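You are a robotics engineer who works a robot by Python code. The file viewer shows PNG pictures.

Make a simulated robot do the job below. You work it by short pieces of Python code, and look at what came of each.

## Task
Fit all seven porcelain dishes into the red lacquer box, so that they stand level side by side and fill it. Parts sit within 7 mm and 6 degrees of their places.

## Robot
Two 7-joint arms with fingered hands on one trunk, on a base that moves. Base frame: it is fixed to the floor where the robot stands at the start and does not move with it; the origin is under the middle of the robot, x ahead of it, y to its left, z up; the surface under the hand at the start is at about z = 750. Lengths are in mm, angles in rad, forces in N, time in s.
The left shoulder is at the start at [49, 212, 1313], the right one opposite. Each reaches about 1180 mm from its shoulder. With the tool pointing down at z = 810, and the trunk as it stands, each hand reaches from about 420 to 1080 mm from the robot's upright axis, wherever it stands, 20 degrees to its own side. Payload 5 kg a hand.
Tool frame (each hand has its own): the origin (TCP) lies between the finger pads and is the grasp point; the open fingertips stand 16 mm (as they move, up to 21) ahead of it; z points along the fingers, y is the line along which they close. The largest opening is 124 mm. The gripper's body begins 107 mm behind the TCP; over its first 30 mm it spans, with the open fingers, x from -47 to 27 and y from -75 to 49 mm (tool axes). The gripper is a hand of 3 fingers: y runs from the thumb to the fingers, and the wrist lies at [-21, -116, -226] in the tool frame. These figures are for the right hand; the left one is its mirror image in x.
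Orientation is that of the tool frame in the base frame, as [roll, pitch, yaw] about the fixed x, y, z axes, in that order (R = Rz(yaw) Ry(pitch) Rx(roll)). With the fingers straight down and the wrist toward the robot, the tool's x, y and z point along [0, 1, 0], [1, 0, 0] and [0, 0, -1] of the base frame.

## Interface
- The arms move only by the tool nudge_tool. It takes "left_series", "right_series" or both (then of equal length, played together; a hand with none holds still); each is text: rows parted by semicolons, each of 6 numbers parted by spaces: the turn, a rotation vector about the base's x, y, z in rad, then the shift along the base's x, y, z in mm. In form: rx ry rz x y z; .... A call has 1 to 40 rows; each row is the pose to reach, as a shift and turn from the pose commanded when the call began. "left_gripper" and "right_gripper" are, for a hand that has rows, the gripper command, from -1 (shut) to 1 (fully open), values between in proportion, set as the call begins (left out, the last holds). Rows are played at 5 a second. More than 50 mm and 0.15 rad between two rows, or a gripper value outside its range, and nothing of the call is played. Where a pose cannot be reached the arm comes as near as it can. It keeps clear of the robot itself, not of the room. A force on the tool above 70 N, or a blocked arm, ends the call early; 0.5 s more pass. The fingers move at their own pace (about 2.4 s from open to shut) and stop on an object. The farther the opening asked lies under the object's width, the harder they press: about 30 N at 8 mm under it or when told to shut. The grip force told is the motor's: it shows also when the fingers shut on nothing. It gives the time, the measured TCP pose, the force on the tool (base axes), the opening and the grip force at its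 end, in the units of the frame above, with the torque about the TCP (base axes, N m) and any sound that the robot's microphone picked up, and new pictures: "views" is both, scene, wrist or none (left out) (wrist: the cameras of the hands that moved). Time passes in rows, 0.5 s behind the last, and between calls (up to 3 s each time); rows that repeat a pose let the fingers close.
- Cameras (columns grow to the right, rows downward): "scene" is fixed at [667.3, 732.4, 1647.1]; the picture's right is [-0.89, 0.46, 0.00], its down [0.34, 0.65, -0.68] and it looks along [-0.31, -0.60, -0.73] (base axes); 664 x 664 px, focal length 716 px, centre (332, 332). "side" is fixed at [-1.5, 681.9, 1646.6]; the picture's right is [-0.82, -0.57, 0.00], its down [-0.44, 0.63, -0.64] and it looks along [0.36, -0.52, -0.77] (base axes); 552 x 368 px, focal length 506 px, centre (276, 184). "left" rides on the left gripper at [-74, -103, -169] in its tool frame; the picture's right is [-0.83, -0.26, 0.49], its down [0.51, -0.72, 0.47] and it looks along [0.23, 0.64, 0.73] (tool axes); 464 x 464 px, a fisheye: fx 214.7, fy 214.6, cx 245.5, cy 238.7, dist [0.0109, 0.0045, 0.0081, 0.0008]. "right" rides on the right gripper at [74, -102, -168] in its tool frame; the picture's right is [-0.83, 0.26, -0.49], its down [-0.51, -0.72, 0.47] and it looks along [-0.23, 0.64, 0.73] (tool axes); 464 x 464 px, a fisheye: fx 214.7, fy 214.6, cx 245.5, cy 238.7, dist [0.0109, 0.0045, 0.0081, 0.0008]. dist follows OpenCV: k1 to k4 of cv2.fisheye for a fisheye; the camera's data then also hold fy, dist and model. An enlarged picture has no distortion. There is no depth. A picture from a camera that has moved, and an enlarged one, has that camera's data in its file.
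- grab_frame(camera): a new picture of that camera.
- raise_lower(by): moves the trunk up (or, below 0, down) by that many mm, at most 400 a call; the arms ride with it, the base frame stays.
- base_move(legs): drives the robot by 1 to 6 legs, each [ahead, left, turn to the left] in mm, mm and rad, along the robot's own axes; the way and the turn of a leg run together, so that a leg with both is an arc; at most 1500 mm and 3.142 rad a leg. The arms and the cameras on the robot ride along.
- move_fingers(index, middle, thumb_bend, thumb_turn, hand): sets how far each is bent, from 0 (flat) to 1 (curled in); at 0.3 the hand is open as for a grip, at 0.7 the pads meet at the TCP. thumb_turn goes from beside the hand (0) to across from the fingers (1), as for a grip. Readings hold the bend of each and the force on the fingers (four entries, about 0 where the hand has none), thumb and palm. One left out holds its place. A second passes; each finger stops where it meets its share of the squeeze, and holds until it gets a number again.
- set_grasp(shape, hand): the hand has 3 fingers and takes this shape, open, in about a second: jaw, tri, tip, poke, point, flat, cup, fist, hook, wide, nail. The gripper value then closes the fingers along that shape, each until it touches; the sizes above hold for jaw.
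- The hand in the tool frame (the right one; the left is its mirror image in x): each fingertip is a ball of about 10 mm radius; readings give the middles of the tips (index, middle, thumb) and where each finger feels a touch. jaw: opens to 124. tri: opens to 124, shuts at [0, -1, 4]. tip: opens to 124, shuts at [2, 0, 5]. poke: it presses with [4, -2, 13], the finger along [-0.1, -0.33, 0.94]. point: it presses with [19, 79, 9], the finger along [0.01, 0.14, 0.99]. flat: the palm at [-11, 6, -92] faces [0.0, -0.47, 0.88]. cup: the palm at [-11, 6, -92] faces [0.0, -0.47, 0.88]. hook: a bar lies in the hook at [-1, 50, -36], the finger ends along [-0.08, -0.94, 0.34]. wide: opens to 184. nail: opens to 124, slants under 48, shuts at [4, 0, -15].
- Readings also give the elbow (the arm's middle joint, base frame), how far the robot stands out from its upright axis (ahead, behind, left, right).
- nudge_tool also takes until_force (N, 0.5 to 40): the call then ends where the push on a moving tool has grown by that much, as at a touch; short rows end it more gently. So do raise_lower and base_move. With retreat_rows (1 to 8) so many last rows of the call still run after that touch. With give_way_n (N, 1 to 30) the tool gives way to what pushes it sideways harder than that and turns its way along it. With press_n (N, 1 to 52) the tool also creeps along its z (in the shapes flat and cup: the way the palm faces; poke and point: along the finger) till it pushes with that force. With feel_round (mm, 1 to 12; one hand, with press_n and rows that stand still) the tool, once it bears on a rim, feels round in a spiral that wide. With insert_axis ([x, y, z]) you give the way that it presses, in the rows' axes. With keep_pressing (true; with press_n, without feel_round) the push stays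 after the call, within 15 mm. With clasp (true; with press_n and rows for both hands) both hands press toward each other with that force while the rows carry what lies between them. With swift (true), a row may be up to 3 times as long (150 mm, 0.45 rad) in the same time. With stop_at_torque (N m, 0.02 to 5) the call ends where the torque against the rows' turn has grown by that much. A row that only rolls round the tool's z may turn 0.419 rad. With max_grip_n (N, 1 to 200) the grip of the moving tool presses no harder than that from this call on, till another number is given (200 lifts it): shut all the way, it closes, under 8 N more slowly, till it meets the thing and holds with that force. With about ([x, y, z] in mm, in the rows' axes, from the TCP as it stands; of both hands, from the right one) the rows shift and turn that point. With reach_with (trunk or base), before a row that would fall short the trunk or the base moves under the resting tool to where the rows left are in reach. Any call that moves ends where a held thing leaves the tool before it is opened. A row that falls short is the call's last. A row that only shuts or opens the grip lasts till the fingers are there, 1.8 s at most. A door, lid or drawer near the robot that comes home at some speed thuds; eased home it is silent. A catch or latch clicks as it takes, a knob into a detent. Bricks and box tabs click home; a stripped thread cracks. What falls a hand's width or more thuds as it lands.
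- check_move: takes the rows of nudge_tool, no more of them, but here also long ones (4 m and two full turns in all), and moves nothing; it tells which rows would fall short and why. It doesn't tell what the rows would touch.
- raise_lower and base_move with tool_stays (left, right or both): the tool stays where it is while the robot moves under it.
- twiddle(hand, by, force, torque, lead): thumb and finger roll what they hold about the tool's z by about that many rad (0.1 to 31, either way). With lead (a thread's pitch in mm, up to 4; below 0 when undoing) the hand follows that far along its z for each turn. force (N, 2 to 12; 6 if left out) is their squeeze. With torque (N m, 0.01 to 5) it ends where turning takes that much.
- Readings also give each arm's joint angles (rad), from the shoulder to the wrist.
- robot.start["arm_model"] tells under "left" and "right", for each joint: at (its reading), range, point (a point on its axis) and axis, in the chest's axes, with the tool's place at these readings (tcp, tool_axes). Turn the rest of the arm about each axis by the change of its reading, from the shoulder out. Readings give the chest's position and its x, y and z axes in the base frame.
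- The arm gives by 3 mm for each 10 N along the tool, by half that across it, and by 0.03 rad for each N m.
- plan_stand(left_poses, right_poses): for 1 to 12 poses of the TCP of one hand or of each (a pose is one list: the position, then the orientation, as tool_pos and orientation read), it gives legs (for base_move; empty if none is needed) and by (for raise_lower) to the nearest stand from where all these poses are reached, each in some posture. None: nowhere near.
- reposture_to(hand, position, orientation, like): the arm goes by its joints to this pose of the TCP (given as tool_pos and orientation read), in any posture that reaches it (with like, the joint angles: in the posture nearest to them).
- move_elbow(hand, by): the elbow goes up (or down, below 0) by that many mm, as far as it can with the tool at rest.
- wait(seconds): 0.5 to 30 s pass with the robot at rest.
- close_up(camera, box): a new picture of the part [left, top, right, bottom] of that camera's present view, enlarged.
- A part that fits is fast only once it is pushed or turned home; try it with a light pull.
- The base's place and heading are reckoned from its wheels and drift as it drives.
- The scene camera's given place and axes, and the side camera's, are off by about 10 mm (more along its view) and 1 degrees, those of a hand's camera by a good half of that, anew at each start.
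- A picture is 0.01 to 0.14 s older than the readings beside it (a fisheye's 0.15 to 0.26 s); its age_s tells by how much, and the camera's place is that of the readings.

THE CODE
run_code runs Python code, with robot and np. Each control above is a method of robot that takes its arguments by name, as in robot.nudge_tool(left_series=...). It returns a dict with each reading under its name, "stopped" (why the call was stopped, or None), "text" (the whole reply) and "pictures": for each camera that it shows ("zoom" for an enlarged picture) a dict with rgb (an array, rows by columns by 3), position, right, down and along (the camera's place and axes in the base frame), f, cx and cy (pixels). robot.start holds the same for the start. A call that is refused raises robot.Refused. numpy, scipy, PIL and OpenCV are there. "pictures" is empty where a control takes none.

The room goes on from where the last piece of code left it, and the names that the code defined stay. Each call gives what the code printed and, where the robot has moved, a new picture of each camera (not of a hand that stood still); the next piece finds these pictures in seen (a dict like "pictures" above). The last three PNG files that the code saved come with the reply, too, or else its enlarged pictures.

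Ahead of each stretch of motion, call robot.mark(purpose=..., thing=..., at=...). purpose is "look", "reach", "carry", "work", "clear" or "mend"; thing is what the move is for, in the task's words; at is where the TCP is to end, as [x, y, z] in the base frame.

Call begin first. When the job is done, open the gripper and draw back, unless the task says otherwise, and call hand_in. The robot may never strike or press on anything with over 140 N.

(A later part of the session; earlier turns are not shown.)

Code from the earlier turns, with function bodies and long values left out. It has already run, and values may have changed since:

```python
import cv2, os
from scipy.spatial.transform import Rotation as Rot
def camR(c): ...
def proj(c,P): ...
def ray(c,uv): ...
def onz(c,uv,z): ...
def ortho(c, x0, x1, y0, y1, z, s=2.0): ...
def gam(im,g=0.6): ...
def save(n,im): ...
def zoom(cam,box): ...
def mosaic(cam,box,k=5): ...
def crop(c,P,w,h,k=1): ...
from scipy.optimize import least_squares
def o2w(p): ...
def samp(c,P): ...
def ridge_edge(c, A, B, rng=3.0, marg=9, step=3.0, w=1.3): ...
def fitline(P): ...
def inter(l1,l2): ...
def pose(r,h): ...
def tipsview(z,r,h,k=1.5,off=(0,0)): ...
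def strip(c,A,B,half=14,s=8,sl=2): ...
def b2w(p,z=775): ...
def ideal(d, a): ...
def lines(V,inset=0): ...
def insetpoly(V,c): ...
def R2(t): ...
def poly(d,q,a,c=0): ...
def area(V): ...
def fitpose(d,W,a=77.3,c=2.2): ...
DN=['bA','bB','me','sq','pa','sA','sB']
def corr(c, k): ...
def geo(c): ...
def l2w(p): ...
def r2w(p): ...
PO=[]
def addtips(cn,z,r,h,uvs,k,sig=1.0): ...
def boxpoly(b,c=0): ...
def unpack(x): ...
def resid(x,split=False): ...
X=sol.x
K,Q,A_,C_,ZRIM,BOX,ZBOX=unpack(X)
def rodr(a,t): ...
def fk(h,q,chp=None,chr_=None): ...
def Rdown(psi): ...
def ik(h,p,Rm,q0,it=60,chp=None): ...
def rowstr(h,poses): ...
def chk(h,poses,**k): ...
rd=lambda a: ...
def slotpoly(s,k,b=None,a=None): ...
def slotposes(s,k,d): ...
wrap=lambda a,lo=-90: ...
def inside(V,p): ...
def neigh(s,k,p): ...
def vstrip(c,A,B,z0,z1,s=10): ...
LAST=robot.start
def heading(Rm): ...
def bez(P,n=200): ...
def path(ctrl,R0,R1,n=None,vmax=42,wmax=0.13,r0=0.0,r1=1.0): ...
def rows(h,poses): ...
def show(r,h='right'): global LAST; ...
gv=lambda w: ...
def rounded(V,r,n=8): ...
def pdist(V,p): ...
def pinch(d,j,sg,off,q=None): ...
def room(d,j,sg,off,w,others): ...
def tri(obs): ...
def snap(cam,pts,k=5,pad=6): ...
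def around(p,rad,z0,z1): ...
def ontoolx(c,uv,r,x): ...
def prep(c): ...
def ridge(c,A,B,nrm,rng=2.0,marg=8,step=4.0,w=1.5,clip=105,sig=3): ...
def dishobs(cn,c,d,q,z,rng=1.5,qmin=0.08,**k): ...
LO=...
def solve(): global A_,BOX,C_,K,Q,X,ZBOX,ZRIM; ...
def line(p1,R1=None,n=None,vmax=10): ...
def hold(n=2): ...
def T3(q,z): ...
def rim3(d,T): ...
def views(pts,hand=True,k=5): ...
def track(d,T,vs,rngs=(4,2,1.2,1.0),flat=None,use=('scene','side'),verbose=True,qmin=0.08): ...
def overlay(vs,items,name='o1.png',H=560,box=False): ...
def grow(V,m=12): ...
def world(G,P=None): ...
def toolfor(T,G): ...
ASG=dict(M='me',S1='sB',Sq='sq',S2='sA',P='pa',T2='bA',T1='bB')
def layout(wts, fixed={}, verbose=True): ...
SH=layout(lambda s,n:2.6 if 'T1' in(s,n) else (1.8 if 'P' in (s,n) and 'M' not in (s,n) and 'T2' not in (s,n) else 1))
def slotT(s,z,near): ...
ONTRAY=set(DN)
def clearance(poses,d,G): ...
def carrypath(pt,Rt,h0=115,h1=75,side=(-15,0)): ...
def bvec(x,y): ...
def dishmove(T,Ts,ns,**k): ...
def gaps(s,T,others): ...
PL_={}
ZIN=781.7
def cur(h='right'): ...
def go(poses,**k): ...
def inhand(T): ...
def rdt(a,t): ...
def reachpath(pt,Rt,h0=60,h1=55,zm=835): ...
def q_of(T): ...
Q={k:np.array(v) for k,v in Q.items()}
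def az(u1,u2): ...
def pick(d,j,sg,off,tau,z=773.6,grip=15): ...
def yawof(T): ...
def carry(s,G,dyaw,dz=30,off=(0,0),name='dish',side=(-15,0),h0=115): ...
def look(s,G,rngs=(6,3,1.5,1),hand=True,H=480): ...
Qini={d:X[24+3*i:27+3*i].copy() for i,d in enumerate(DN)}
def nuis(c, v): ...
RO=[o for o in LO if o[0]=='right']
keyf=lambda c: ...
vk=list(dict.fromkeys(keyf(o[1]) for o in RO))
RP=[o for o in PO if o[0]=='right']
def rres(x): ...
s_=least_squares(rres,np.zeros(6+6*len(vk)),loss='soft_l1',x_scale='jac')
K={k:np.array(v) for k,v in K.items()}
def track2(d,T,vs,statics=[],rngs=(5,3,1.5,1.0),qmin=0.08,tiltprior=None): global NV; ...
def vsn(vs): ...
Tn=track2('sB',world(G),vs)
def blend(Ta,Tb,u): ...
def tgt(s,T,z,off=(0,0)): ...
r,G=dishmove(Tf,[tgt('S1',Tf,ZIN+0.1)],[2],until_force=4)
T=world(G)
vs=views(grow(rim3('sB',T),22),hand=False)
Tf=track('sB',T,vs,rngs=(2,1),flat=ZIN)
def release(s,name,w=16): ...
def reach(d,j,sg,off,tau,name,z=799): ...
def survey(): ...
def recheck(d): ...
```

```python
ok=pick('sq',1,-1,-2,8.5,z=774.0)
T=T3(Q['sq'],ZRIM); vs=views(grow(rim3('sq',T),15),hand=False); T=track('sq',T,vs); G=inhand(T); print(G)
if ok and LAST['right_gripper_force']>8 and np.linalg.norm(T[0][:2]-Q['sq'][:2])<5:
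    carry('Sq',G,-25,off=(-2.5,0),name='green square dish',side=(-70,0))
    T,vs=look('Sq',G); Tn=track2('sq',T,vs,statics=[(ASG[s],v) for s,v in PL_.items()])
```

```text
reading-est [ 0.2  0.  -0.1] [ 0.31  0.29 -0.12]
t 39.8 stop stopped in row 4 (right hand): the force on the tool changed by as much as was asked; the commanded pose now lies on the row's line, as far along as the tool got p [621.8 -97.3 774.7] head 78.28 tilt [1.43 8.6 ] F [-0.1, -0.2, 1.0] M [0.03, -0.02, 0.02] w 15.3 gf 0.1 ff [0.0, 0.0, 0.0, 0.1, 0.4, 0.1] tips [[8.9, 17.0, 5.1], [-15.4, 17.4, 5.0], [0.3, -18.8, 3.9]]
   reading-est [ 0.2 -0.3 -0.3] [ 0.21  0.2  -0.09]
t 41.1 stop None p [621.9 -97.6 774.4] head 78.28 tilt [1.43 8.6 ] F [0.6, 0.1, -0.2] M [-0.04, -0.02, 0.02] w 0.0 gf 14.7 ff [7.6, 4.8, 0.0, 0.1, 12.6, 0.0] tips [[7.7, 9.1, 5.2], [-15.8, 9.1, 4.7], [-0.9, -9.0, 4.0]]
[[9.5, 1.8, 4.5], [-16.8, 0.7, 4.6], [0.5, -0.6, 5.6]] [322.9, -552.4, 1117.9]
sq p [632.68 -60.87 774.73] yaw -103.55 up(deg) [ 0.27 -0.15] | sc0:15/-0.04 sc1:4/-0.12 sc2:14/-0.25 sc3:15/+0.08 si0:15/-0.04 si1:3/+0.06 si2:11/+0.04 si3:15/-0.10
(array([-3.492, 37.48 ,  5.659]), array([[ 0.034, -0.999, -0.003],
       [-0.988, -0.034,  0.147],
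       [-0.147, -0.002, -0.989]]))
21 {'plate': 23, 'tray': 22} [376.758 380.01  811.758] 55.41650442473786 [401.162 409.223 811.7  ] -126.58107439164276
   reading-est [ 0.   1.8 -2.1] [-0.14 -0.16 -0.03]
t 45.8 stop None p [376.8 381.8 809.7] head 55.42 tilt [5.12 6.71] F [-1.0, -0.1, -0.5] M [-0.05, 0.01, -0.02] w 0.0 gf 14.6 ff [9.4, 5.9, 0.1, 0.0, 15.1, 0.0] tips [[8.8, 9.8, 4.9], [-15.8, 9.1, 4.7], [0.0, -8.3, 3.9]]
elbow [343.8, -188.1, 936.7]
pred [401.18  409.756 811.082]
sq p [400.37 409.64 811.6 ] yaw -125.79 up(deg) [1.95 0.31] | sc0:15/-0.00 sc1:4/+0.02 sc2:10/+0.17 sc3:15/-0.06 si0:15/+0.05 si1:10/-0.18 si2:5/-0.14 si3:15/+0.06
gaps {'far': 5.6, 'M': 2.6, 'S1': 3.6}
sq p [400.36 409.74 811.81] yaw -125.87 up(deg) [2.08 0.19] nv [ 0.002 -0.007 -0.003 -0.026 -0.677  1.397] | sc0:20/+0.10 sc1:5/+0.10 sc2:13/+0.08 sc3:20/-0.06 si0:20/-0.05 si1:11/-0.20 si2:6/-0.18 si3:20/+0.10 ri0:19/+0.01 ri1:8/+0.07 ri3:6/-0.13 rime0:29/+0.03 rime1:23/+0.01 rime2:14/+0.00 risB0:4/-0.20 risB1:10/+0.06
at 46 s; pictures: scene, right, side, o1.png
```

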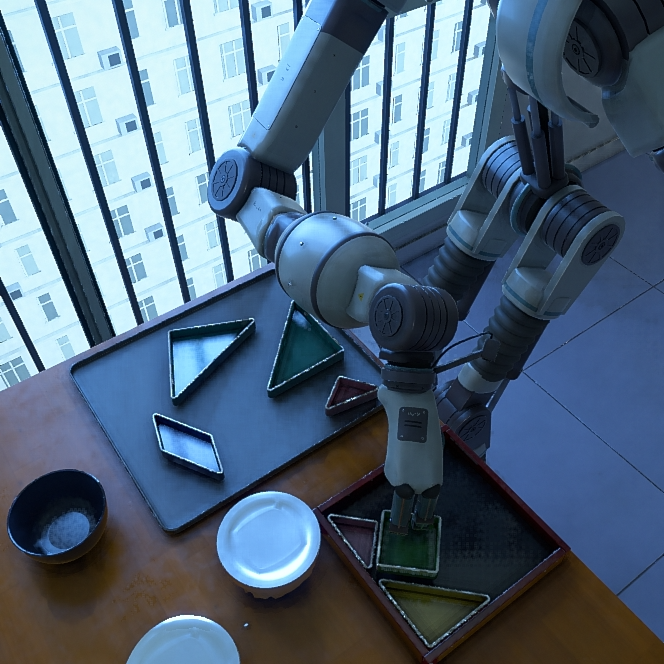

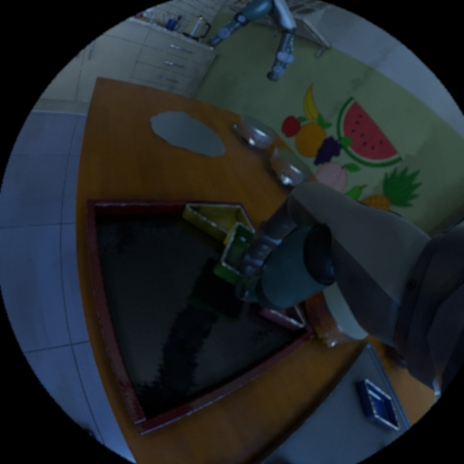

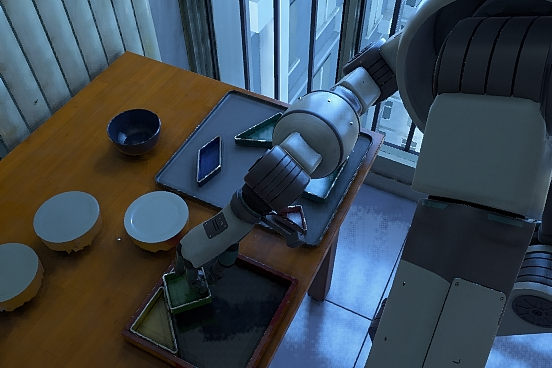

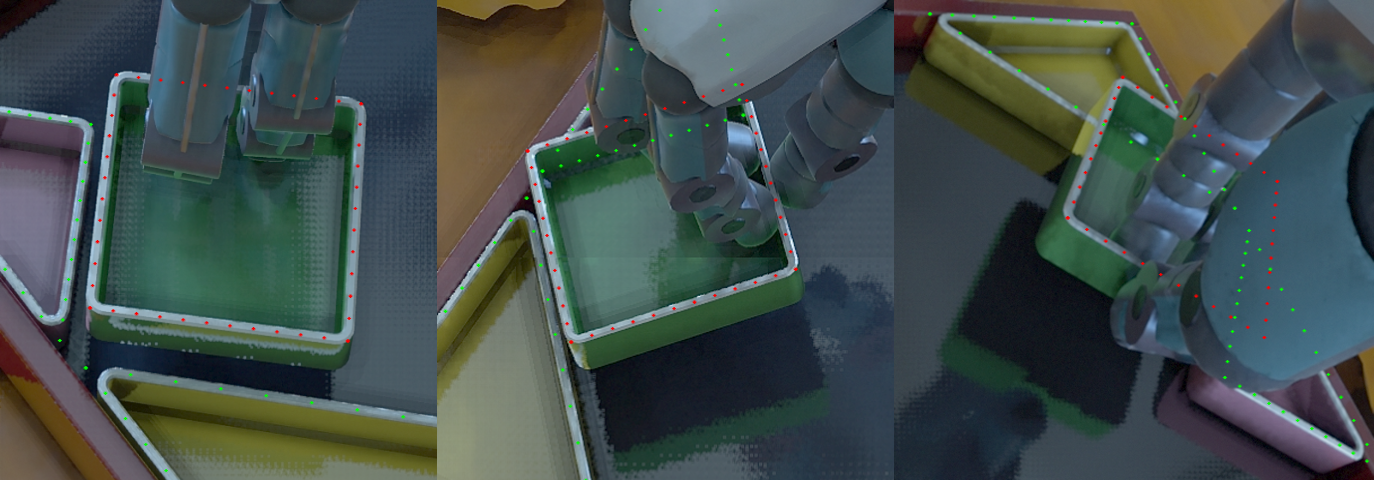

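```python
T=blend(T,Tn,0.5); SH['Sq']=SH['Sq']+bvec(0.4,-0.1)[:2]; print(gaps('Sq',tgt('Sq',T,ZIN),PL_))
r,G=dishmove(T,[tgt('Sq',T,ZIN+25,(-2.2,0)),tgt('Sq',T,ZIN+8,(-2.2,0)),tgt('Sq',T,ZIN+2,(0,0)),tgt('Sq',T,ZIN-3,(0,0))],[2,4,2,3],until_force=3)
T,vs=look('Sq',G,rngs=(1.6,1,0.8),hand=False); print(tgt('Sq',T,ZIN)[0])
```

```text
{'far': 2.0, 'M': 0.8, 'S1': 1.0}
   reading-est [ 0.3 -1.6 -0. ] [-0.11 -0.07  0.22]
t 48.9 stop stopped in row 11 (right hand): the force on the tool changed by as much as was asked; the commanded pose now lies on the row's line, as far along as the tool got p [380.4 379.1 778.9] head 55.17 tilt [7.12 6.88] F [-0.4, 0.3, 0.4] M [-0.01, 0.03, 0.05] w 0.0 gf 14.9 ff [9.2, 6.4, 0.1, 0.1, 15.6, 0.0] tips [[8.8, 9.8, 4.9], [-15.5, 9.0, 5.2], [0.1, -9.2, 4.3]]
pred [404.097 409.093 780.416]
sq p [403.82 407.89 781.76] yaw -126.35 up(deg) [-0.03 -0.27] | sc0:11/+0.30 sc1:3/-0.02 sc2:15/+0.02 sc3:15/+0.03 si0:15/-0.03 si1:6/+0.16 si2:5/+0.05 si3:12/-0.00
gaps {'far': 2.4, 'M': 2.2, 'S1': 0.0}
[404.046 409.549 781.7  ]
at 49 s; pictures: scene, right, side, o1.png
```

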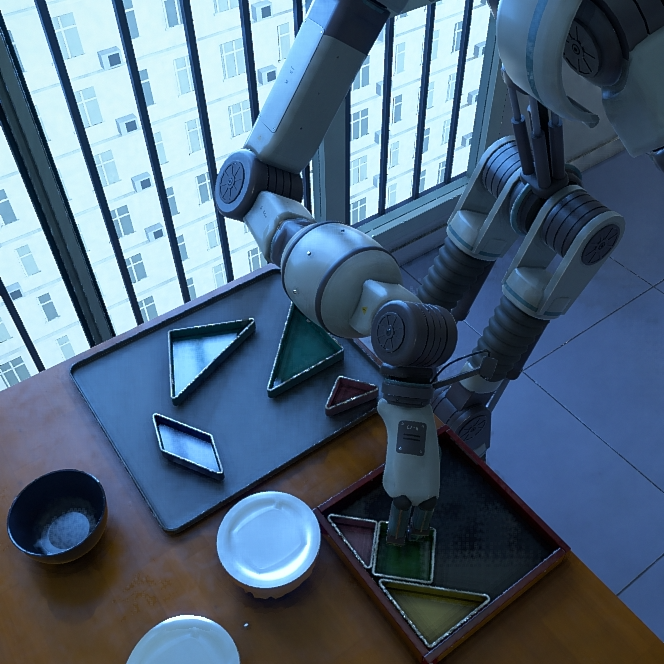

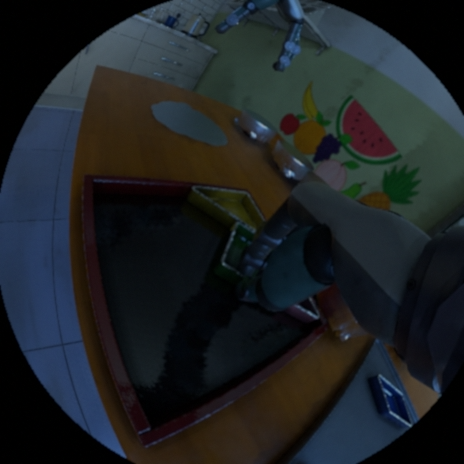

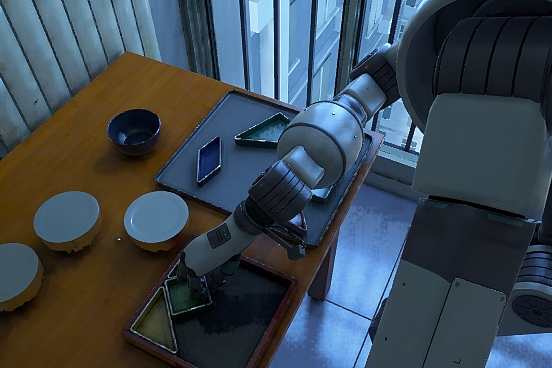

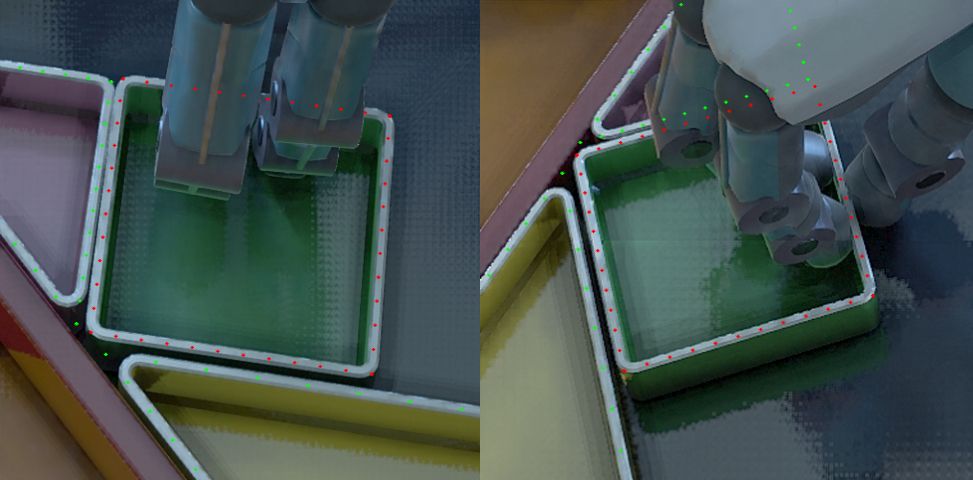

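```python
Tf=T3(q_of(T),ZIN)
r,G=dishmove(Tf,[tgt('Sq',Tf,ZIN+0.1)],[2],until_force=4)
T,vs=look('Sq',G,rngs=(1.6,1,0.8),hand=False); e=T[0]-tgt('Sq',T,ZIN)[0]; print(e)
if np.linalg.norm(e[:2])<0.8:
    PL_['Sq']=T; release('Sq','green square dish'); reach('sA',1,1,0,5,'second small red triangular dish'); vb=survey(); Tq=recheck('sA')
```

```text
reading-est [-0.  -0.1  1.5] [-0.01  0.04 -0.25]
t 49.6 stop None p [380.3 381.9 780.5] head 54.52 tilt [7.11 6.87] F [0.6, -1.4, 2.0] M [-0.04, 0.02, -0.01] w 0.0 gf 15.4 ff [9.0, 6.3, 0.0, 0.0, 16.4, 0.1] tips [[8.6, 9.9, 5.5], [-15.5, 9.0, 5.2], [0.1, -9.2, 4.3]]
pred [404.078 409.492 782.243]
sq p [404.02 409.32 781.59] yaw -126.79 up(deg) [-0.06 -0.13] | sc0:13/+0.19 sc1:3/-0.17 sc2:13/+0.00 sc3:15/+0.10 si0:15/-0.05 si1:12/-0.17 si2:5/+0.15 si3:15/-0.13
gaps {'far': 2.0, 'M': 1.0, 'S1': 1.0}
[-0.025 -0.227 -0.105]
   reading-est [-0.6 -0.1  0.2] [-0.09  0.02 -0.06]
t 52.5 stop None p [379.7 381.9 780.9] head 54.64 tilt [7.11 6.8 ] F [0.0, -1.6, 2.9] M [-0.06, 0.07, -0.03] w 16.2 gf 0.0 ff [0.0, 0.0, 0.0, 0.0, 2.8, 0.1] tips [[8.9, 18.2, 5.1], [-15.0, 18.2, 3.9], [0.5, -20.1, 4.6]]
   reading-est [-0.8  1.8  0.1] [-0.1  -0.05  0.14]
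t 54.9 stop None p [343.7 161.8 799.1] head 88.65 tilt [0.17 4.9 ] F [-0.9, 0.1, 1.3] M [-0.03, -0.04, 0.0] w 18.4 gf 0.1 ff [0.1, 0.1, 0.0, 0.0, 0.1, 0.1] tips [[8.9, 18.2, 5.1], [-15.0, 18.2, 3.9], [-0.5, -19.3, 3.1]]
elbow [380.4, -415.9, 1033.6] [519.0, 260.0, 864.0, 490.0] [[380.0, 382.0, 796.0], [363.0, 303.0, 843.0], [346.0, 186.0, 829.0]]
me p [410.49 484.21 781.7 ] yaw -171.58 up(deg) [ 0. -0.] | sc0:22/+0.04 sc1:33/+0.01 sc2:21/+0.02 si0:22/+0.11 si1:32/+0.12 si2:21/+0.06
    shift [0. 0. 0.] off target [ 0.2 -0.2 -0. ]
sB p [447.8  360.93 781.7 ] yaw -37.06 up(deg) [ 0. -0.] | sc0:14/+0.01 sc1:22/-0.00 sc2:14/+0.00 si0:11/+0.03 si1:20/+0.06 si2:14/+0.02
    shift [ 0. -0.  0.] off target [ 0.7  0.  -0. ]
sq p [404.25 409.77 781.7 ] yaw -126.67 up(deg) [-0. -0.] | sc0:15/-0.01 sc1:15/+0.01 sc2:15/+0.00 sc3:15/+0.10 si0:15/+0.04 si1:15/+0.13 si2:15/+0.05 si3:14/+0.07
    shift [0.2 0.4 0.1] off target [0.2 0.2 0. ]
M {'far': 0.9, 'left': 1.3, 'Sq': 0.5}
S1 {'far': -0.1, 'Sq': 1.1}
Sq {'far': 1.7, 'M': 0.5, 'S1': 1.1}
sA p [344.23 143.84 774.82] yaw 43.38 up(deg) [-0.  0.] | sc0:13/-0.07 sc1:6/-0.25 si0:1/-0.15 si1:7/-0.23 si2:12/-0.06
moved [ 0.13 -0.25 -0.  ]
at 55 s; pictures: scene, right, side, o1.png
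```

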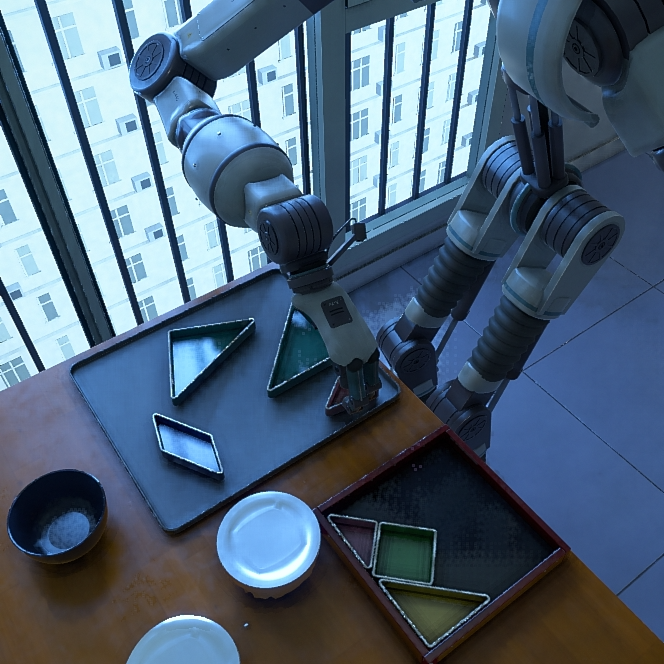

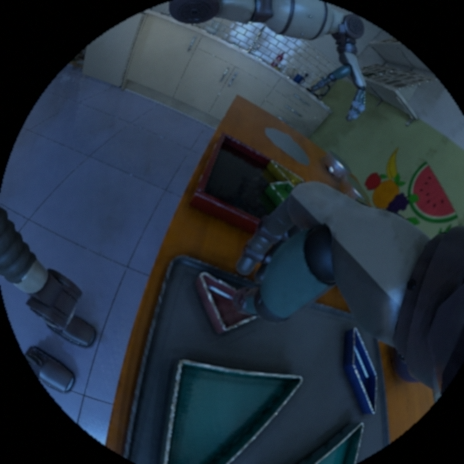

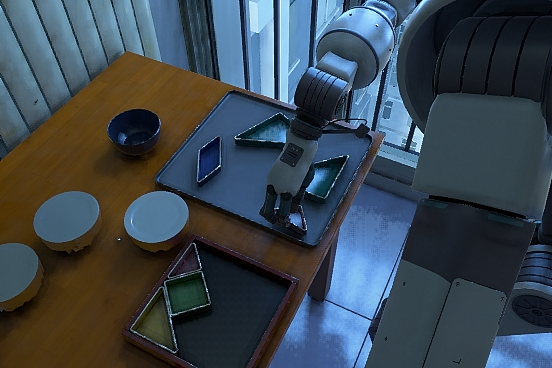

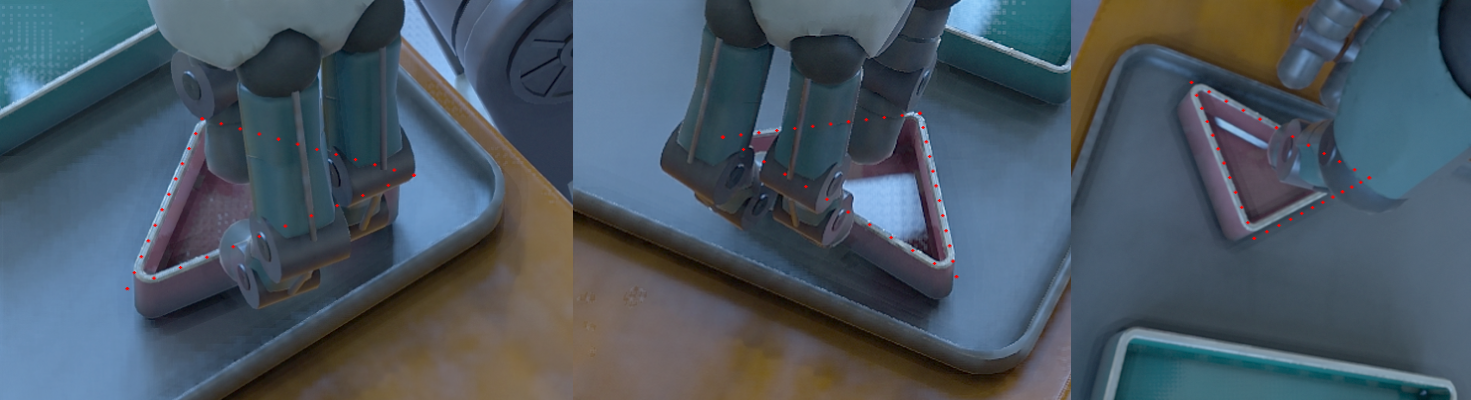

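```python
ok=pick('sA',1,1,4,5,z=775.6)
T=T3(Q['sA'],ZRIM); vs=views(grow(rim3('sA',T),15),hand=False); T=track('sA',T,vs,flat=ZRIM); G=inhand(T); print(G)
if ok and LAST['right_gripper_force']>8 and np.linalg.norm(T[0][:2]-Q['sA'][:2])<5:
    carry('S2',G,10,off=(-2.5,0),name='second small red triangular dish',side=(0,0),h0=90)
    T,vs=look('S2',G); Tn=track2('sA',T,vs,statics=[(ASG[s],v) for s,v in PL_.items()])
```

```text
reading-est [ 0.8 -1.1 -0.1] [-0.15  0.12  0.02]
t 56.7 stop stopped in row 4 (right hand): the force on the tool changed by as much as was asked; the commanded pose now lies on the row's line, as far along as the tool got p [341.3 159.  775.5] head 88.52 tilt [0.01 4.84] F [0.7, -1.3, 2.5] M [-0.04, -0.04, 0.05] w 16.6 gf 0.1 ff [0.0, 0.0, 0.0, 0.0, 1.9, 0.0] tips [[8.9, 18.2, 5.1], [-15.0, 18.2, 3.9], [0.0, -18.7, 4.3]]
   reading-est [ 0.6 -0.9 -0.4] [-0.11  0.08  0.01]
t 58.0 stop None p [341.3 158.9 775.2] head 88.52 tilt [0.01 4.84] F [-0.5, 0.1, 0.5] M [0.01, 0.03, 0.02] w 1.6 gf 14.6 ff [7.7, 3.6, 0.1, 0.0, 11.4, 0.0] tips [[8.7, 8.8, 4.7], [-15.2, 10.2, 4.4], [-0.5, -8.9, 3.6]]
[[8.1, 1.9, 4.4], [-15.5, 3.1, 3.8], [0.2, -1.2, 3.0]] [374.1, -417.6, 1024.5]
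sA p [344.84 141.63 774.82] yaw 44.81 up(deg) [0. 0.] | sc0:13/-0.05 sc1:5/-0.09 si1:7/-0.03 si2:11/+0.01
(array([ -4.559, -18.055,  -0.819]), array([[-0.691,  0.723,  0.001],
       [ 0.72 ,  0.688,  0.086],
       [ 0.062,  0.06 , -0.996]]))
13 {'plate': 94, 'tray': 51} [335.334 454.213 812.446] 97.12925326132012 [342.099 436.86  811.7  ] 53.41892560835726
   reading-est [-2.   3.5  1. ] [-0.14  0.24  0.06]
t 61.1 stop None p [333.3 457.7 813.4] head 97.17 tilt [-0.89  4.77] F [-0.1, -0.1, -1.1] M [0.01, -0.02, 0.03] w 2.1 gf 15.4 ff [8.2, 4.3, 0.1, 0.0, 12.5, 0.1] tips [[8.7, 9.3, 5.2], [-15.1, 9.8, 3.5], [-0.5, -8.9, 3.6]]
elbow [410.0, -117.8, 1012.6]
pred [341.494 437.908 811.99 ]
sA p [339.   438.66 813.72] yaw 53.67 up(deg) [-2.23  4.07] | sc0:14/+0.02 sc1:9/-0.03 si1:5/+0.02 si2:10/-0.02
gaps {'Sq': 6.6}
sA p [338.92 438.81 813.78] yaw 53.59 up(deg) [-0.89  1.17] nv [-0.001 -0.01  -0.002  0.353 -3.866  1.189] | sc0:19/+0.02 sc1:12/-0.08 si1:8/-0.12 si2:16/-0.09 ri0:0/-0.76 ri1:9/-0.01 ri2:7/+0.06 rime1:7/+0.43 rime2:26/+0.02 risq0:17/-0.02 risq1:10/+0.01 risq3:19/+0.08
at 61 s; pictures: scene, right, side, o1.png
```

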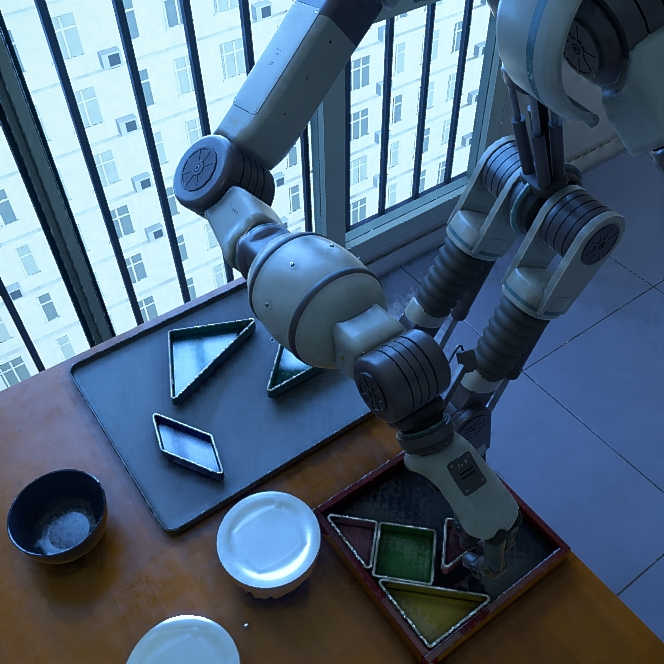

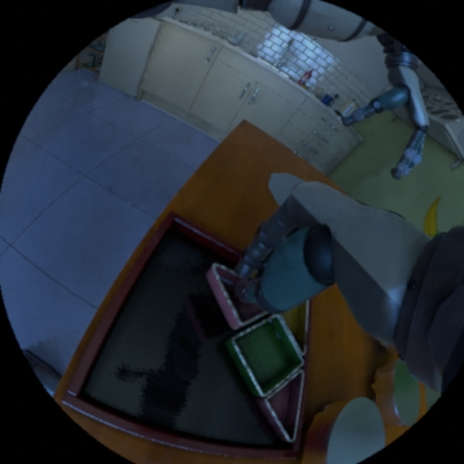

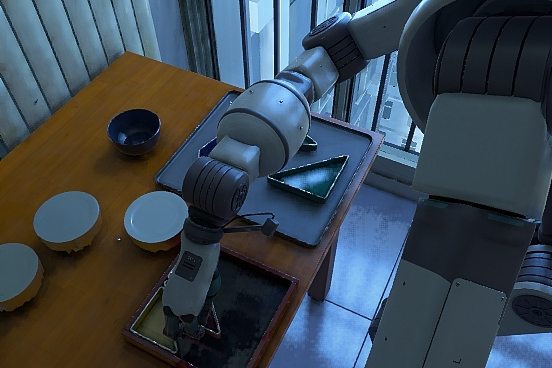

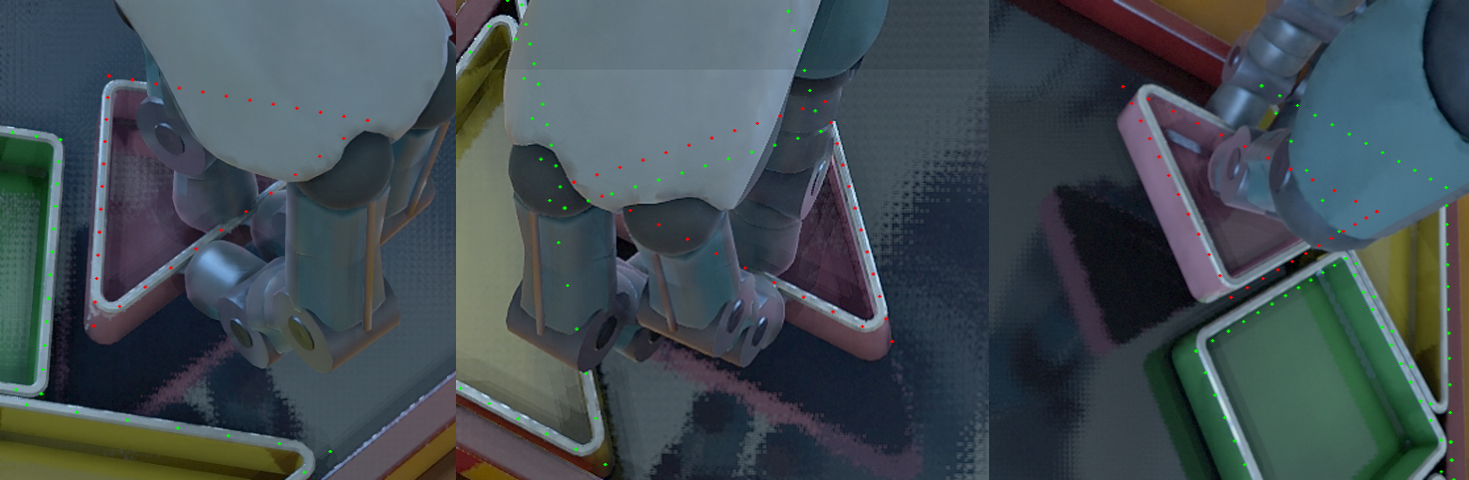

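```python
T=Tn; print(gaps('S2',tgt('S2',T,ZIN),PL_))
r,G=dishmove(T,[tgt('S2',T,ZIN+24,(-3,0)),tgt('S2',T,ZIN+8,(-3,0)),tgt('S2',T,ZIN+2,(-0.5,0)),tgt('S2',T,ZIN-3,(-0.5,0))],[2,4,2,3],until_force=3)
T,vs=look('S2',G,rngs=(3,1.6,1,0.8)); Tn=track2('sA',T,vs,statics=[(ASG[s],v) for s,v in PL_.items()],rngs=(4,2,1)); Tf=track('sA',Tn,vs,rngs=(1.2,0.8),flat=ZIN); print(tgt('S2',T,ZIN)[0],gaps('S2',Tf,PL_))
```

```text
{'Sq': 1.3}
   reading-est [-0.2 -0.9 -0. ] [ 0.1  -0.15  0.21]
t 64.0 stop stopped in row 11 (right hand): the force on the tool changed by as much as was asked; the commanded pose now lies on the row's line, as far along as the tool got p [339.7 452.7 780.9] head 97.12 tilt [-1.46  6.13] F [0.7, 0.2, 0.2] M [-0.02, -0.03, -0.02] w 1.0 gf 15.3 ff [8.3, 4.3, 0.0, 0.1, 12.5, 0.1] tips [[8.7, 9.3, 5.2], [-15.0, 10.9, 3.9], [-0.7, -7.4, 3.0]]
pred [344.031 436.878 781.561]
sA p [345.76 437.11 782.73] yaw 54.02 up(deg) [-0.85  3.02] | sc0:13/+0.02 sc1:7/+0.01 si1:7/-0.07 si2:10/+0.03
gaps {'M': 7.2, 'Sq': 0.1}
sA p [345.58 437.12 781.91] yaw 53.93 up(deg) [-0.07 -0.24] nv [ 0.002 -0.001 -0.001  0.337 -3.101  1.635] | sc0:18/-0.01 sc1:10/+0.01 si1:9/+0.04 si2:14/+0.04 ri0:3/+0.41 ri1:9/+0.08 ri2:18/-0.01 rime1:10/+0.08 risq0:11/+0.04 risq1:9/+0.05 risq3:2/+0.46
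sA p [345.61 437.09 781.7 ] yaw 53.93 up(deg) [ 0. -0.] | sc0:13/+0.09 sc1:8/+0.06 si1:9/+0.03 si2:9/+0.07
[344.572 437.226 781.7  ] {'M': 7.3, 'Sq': 0.2}
at 64 s; pictures: scene, right, side, o1.png
```

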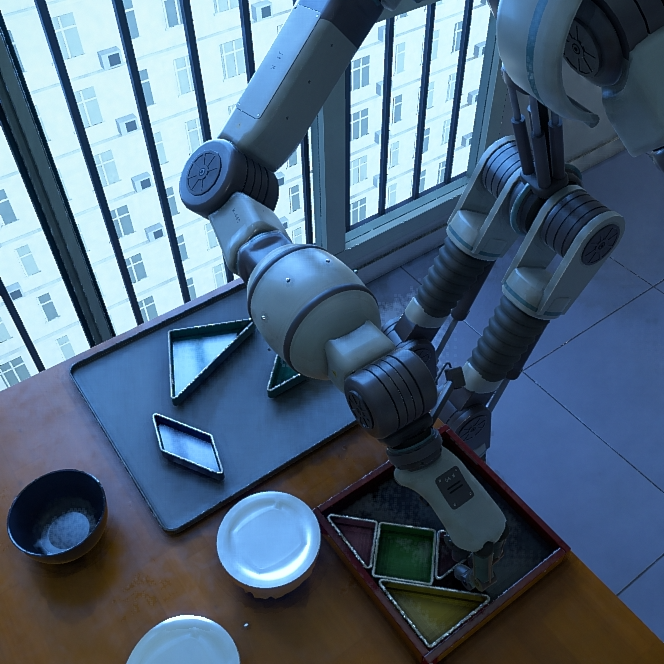

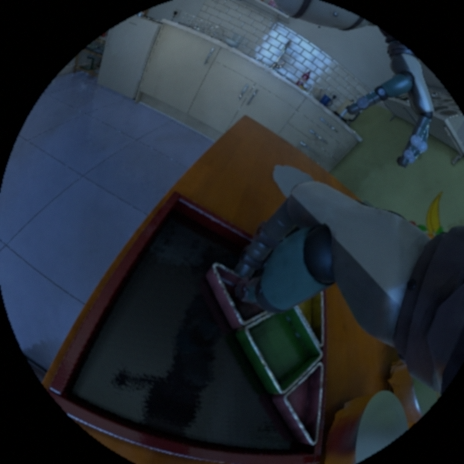

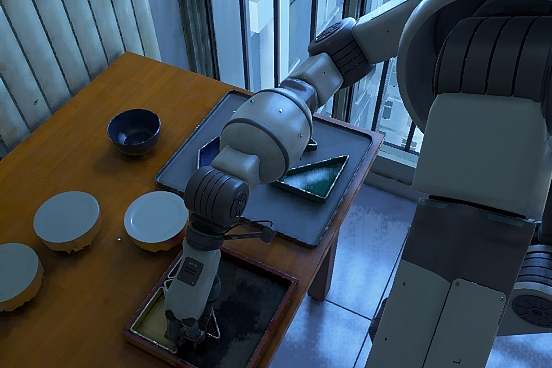

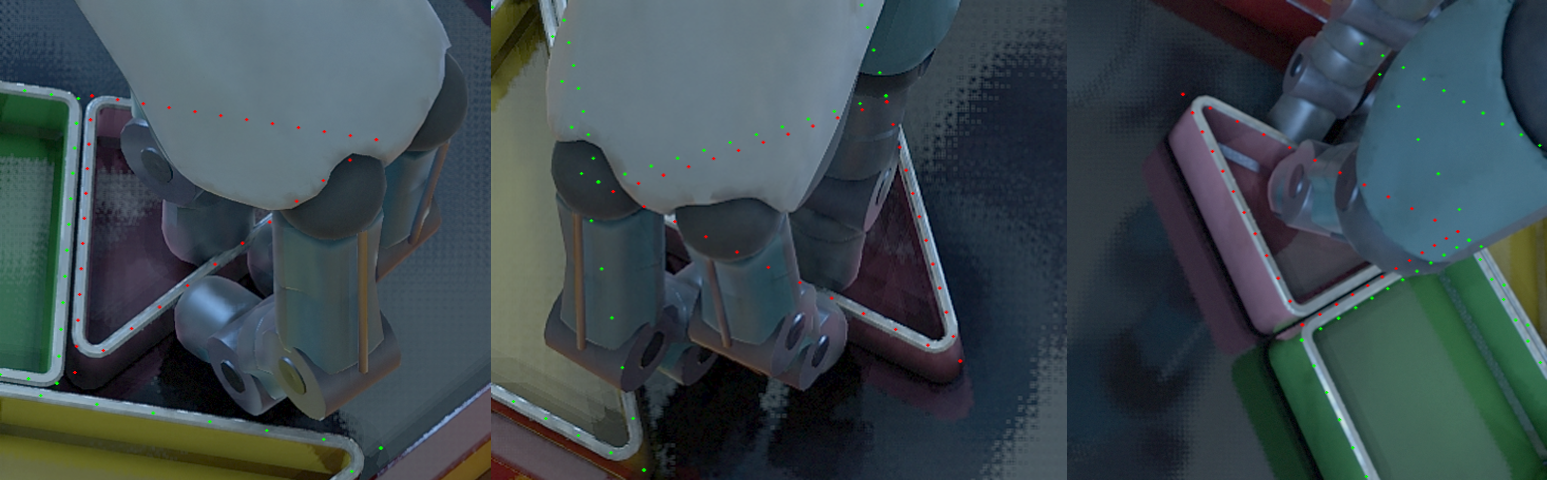

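```python
def release(s,name,w=14):
    p,Rm=cur(); robot.mark(purpose='clear',thing=name,at=[float(p[0]),float(p[1]),float(p[2]+30)])
    return go([(p+[0,0,0.3],Rm),(p+[0,0,3.5],Rm)],right_gripper=gv(w))
def reach(d,j,sg,off,tau,name,z=799,w=16):
    pg,ag,_=pinch(d,j,sg,off); PR=reachpath(np.array([*pg,z]),rdt(ag,tau))
    c=robot.check_move(right_series=rows('right',PR))['text']; assert c.startswith('every'),c
    robot.mark(purpose='reach',thing=name,at=[*map(float,pg),774.5]); r=go(PR); print('elbow',r['right_elbow'],r['stands out'],[p.round().tolist() for p,_ in PR[::2]])
pg,ag,_=pinch('pa',0,-1,17); PR=reachpath(np.array([*pg,799]),rdt(ag,8)); print([p.round().tolist() for p,_ in PR],robot.check_move(right_series=rows('right',PR))['text'][:200])
print('plate',min(max(np.linalg.norm(p[:2]-[555,325])-70-45,p[2]-18-810) for p,_ in PR))
```

```text
[[340.0, 453.0, 787.0], [340.0, 453.0, 797.0], [342.0, 449.0, 809.0], [348.0, 441.0, 821.0], [356.0, 428.0, 829.0], [367.0, 412.0, 835.0], [379.0, 394.0, 839.0], [392.0, 375.0, 841.0], [405.0, 355.0, 842.0], [420.0, 334.0, 843.0], [434.0, 313.0, 843.0], [449.0, 292.0, 842.0], [464.0, 271.0, 842.0], [478.0, 251.0, 840.0], [493.0, 231.0, 838.0], [506.0, 213.0, 836.0], [519.0, 195.0, 833.0], [531.0, 179.0, 830.0], [542.0, 166.0, 826.0], [551.0, 154.0, 820.0], [557.0, 146.0, 813.0], [561.0, 141.0, 805.0], [561.0, 140.0, 799.0]] every row is in reach
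right fingertips at the last pose, as now bent (base frame): [[573.0, 147.0, 796.0], [572.0, 123.0, 797.0], [555.0, 140.0, 795.0]]
plate 8.17117367564515
at 64 s; pictures: scene, side
```

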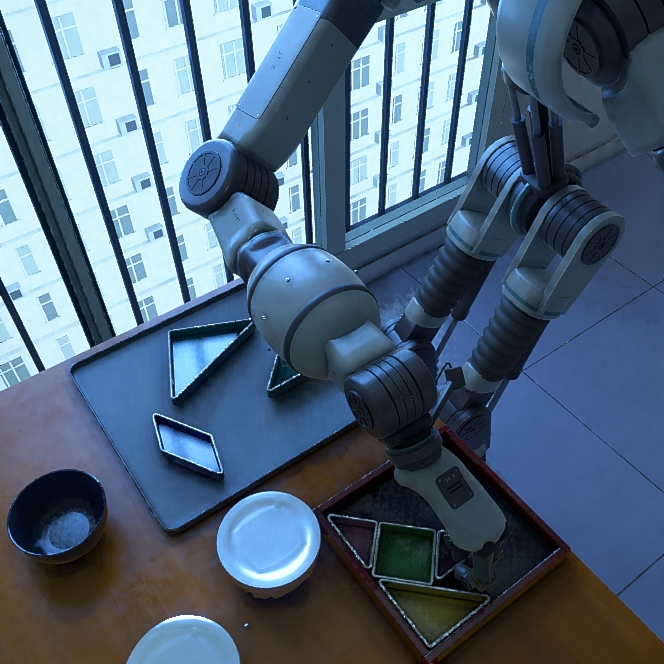

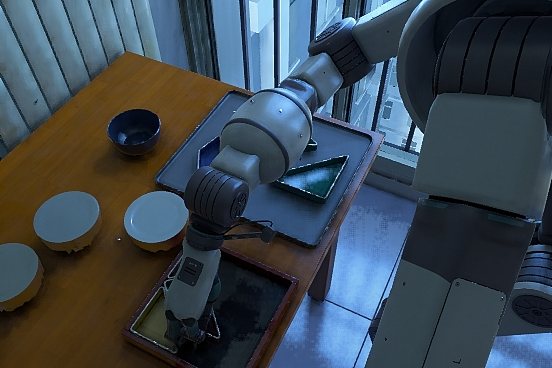

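```python
PL_['S2']=Tf; release('S2','second small red triangular dish'); reach('pa',0,-1,17,8,'blue parallelogram dish'); vb=survey(); Tq=recheck('pa')
print([room('pa',0,-1,o,14,ONTRAY) for o in (14,15,16,17,18)])
```

```text
reading-est [ 0.9 -1.1  0.6] [ 0.07 -0.1   0.14]
t 65.7 stop None p [340.7 452.3 785. ] head 97.12 tilt [-1.46  6.13] F [0.1, -0.8, 0.1] M [-0.01, 0.0, 0.02] w 15.1 gf 0.0 ff [0.0, 0.0, 0.1, 0.1, 0.0, 0.0] tips [[9.6, 15.7, 5.4], [-15.1, 16.8, 5.5], [0.0, -20.6, 3.9]]
   reading-est [ 1.3 -1.3  0.8] [0.03 0.29 0.01]
t 70.8 stop None p [562.8 139.  799.8] head -6.58 tilt [ 7.64 -0.88] F [0.3, -0.1, -0.1] M [-0.01, 0.01, 0.02] w 13.6 gf 0.0 ff [0.0, 0.0, 0.0, 0.0, 0.0, 0.0] tips [[9.6, 15.7, 5.4], [-15.1, 16.8, 5.5], [-0.3, -17.3, 4.4]]
elbow [289.1, -278.3, 907.4] [623.0, 260.0, 864.0, 357.0] [[340.0, 453.0, 791.0], [343.0, 449.0, 813.0], [357.0, 427.0, 833.0], [379.0, 393.0, 841.0], [406.0, 354.0, 844.0], [435.0, 312.0, 844.0], [464.0, 271.0, 842.0], [493.0, 231.0, 839.0], [519.0, 195.0, 834.0], [542.0, 166.0, 826.0], [557.0, 146.0, 813.0], [561.0, 140.0, 799.0]]
me p [410.48 484.24 781.7 ] yaw -171.55 up(deg) [ 0. -0.] | sc0:22/+0.02 sc1:31/+0.05 sc2:21/+0.02 si0:22/+0.13 si1:33/+0.09 si2:21/+0.06
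    shift [-0.  0.  0.] off target [ 0.2 -0.1 -0. ]
sB p [447.81 360.91 781.7 ] yaw -36.99 up(deg) [ 0. -0.] | sc0:14/+0.00 sc1:21/+0.00 sc2:13/+0.09 si0:14/+0.17 si1:20/+0.15 si2:14/+0.04
    shift [ 0. -0. -0.] off target [ 0.7 -0.  -0. ]
sq p [404.48 409.62 781.7 ] yaw -126.44 up(deg) [ 0. -0.] | sc0:15/-0.01 sc1:15/+0.01 sc2:15/+0.00 sc3:15/+0.10 si0:15/+0.05 si1:15/+0.13 si2:14/+0.05 si3:14/+0.07
    shift [ 0.2 -0.1  0. ] off target [0.4 0.1 0. ]
sA p [345.34 436.85 781.7 ] yaw 53.81 up(deg) [0. 0.] | sc0:13/+0.11 sc1:21/-0.00 sc2:14/-0.10 si0:14/-0.05 si1:20/+0.02 si2:13/+0.32
    shift [-0.3 -0.2  0. ] off target [ 0.8 -0.4  0. ]
M {'far': 0.9, 'left': 1.2, 'Sq': 0.6, 'S2': 7.7}
S1 {'far': -0.1, 'Sq': 0.7}
Sq {'far': 1.5, 'M': 0.6, 'S1': 0.7, 'S2': 0.8}
S2 {'M': 7.7, 'Sq': 0.8}
pa p [595.47 116.82 774.82] yaw -96.66 up(deg) [ 0. -0.] | sc0:14/+0.13 sc1:5/+0.15 sc2:15/+0.05 sc3:17/-0.07 si0:12/+0.04 si2:1/+0.05 si3:16/+0.07
moved [ 0.06  0.01 -0.  ]
[(14, [np.float64(4.8), np.float64(4.3), np.float64(5.5)], 'com 22'), (15, [np.float64(5.5), np.float64(3.5), np.float64(5.5)], 'com 21'), (16, [np.float64(5.5), np.float64(2.8), np.float64(5.5)], 'com 20'), (17, [np.float64(5.5), np.float64(2.1), np.float64(5.5)], 'com 19'), (18, [np.float64(5.5), np.float64(1.4), np.float64(5.5)], 'com 18')]
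at 71 s; pictures: scene, right, side, o1.png
```

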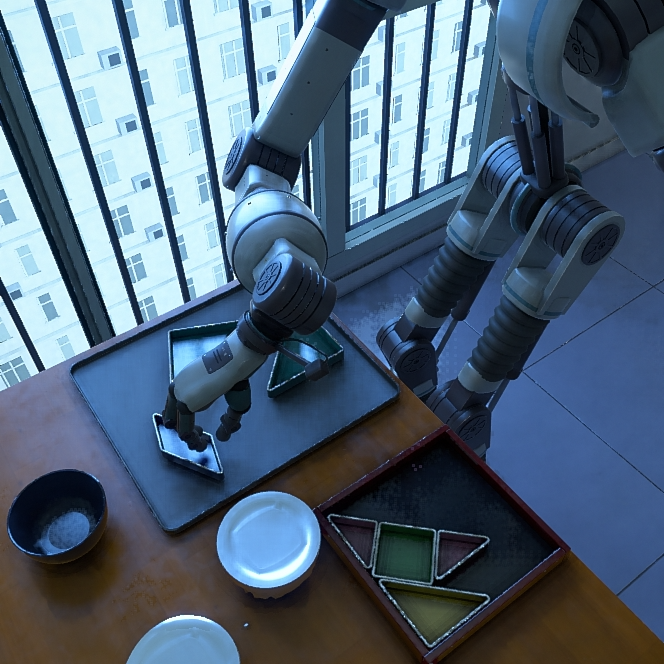

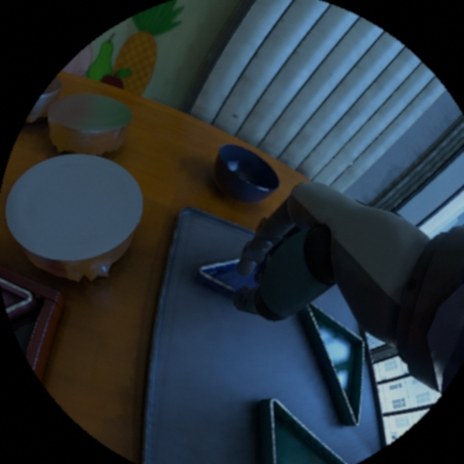

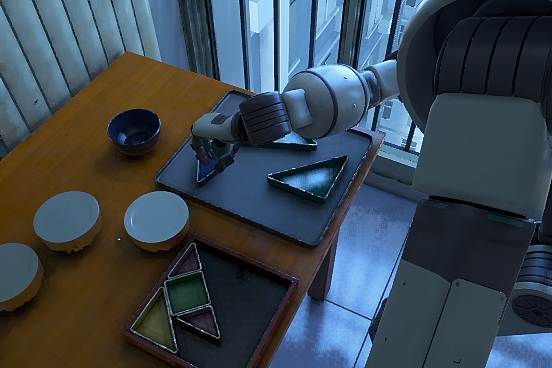

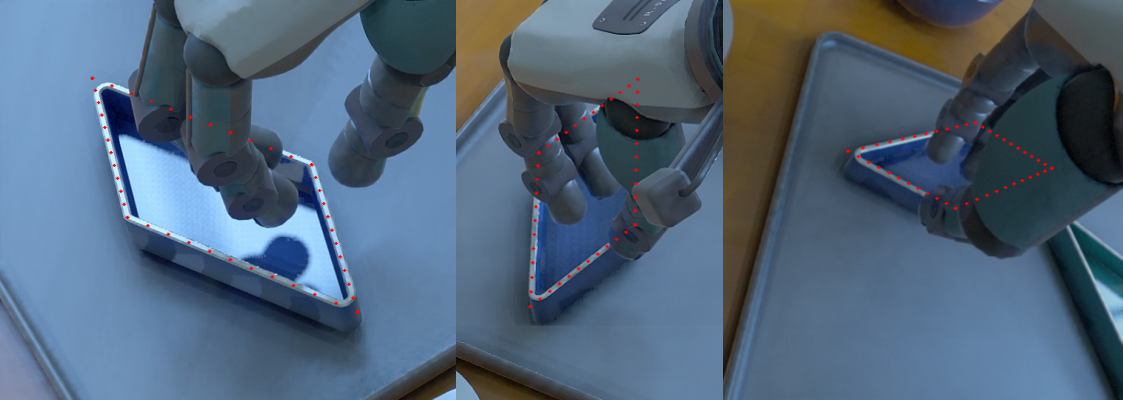

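```python
def tipcheck(tips=None,k=2.4):
    p,Rm=cur(); tips=LAST['right_fingertips'] if tips is None else tips; ims=[]; out=[]
    for cn,kk in (('scene',k),('side',k*1.4)):
        c=corr(snap(cn,around(p,28,p[2]-18,p[2]+12),6,2),K[cn]); im=cv2.resize(gam(c['rgb'],0.5),None,fx=kk,fy=kk,interpolation=cv2.INTER_CUBIC)
        for t in tips:
            P=p+Rm@np.array(t); uv=proj(c,P)*kk; cv2.circle(im,(int(uv[0]),int(uv[1])),int(kk*10*c['f']/((P-c['position'])@c['along'])),(255,0,0),1); print(cn,uv.round(),'px/mm %.1f'%(kk*c['f']/((P-c['position'])@c['along'])))
        save('o%d.png'%(len(out)+1),im); out.append((c,kk))
    return out
tc=tipcheck([[8.6,16,5.2],[-15.1,16.6,5.0],[0,-17.2,3.7]],2)
```

```text
scene [240. 460.] px/mm 8.5
scene [187. 303.] px/mm 8.4
scene [498. 333.] px/mm 8.4
side [225. 311.] px/mm 7.4
side [349. 210.] px/mm 7.4
side [445. 412.] px/mm 7.5
at 71 s; pictures: o1.png, o2.png
```

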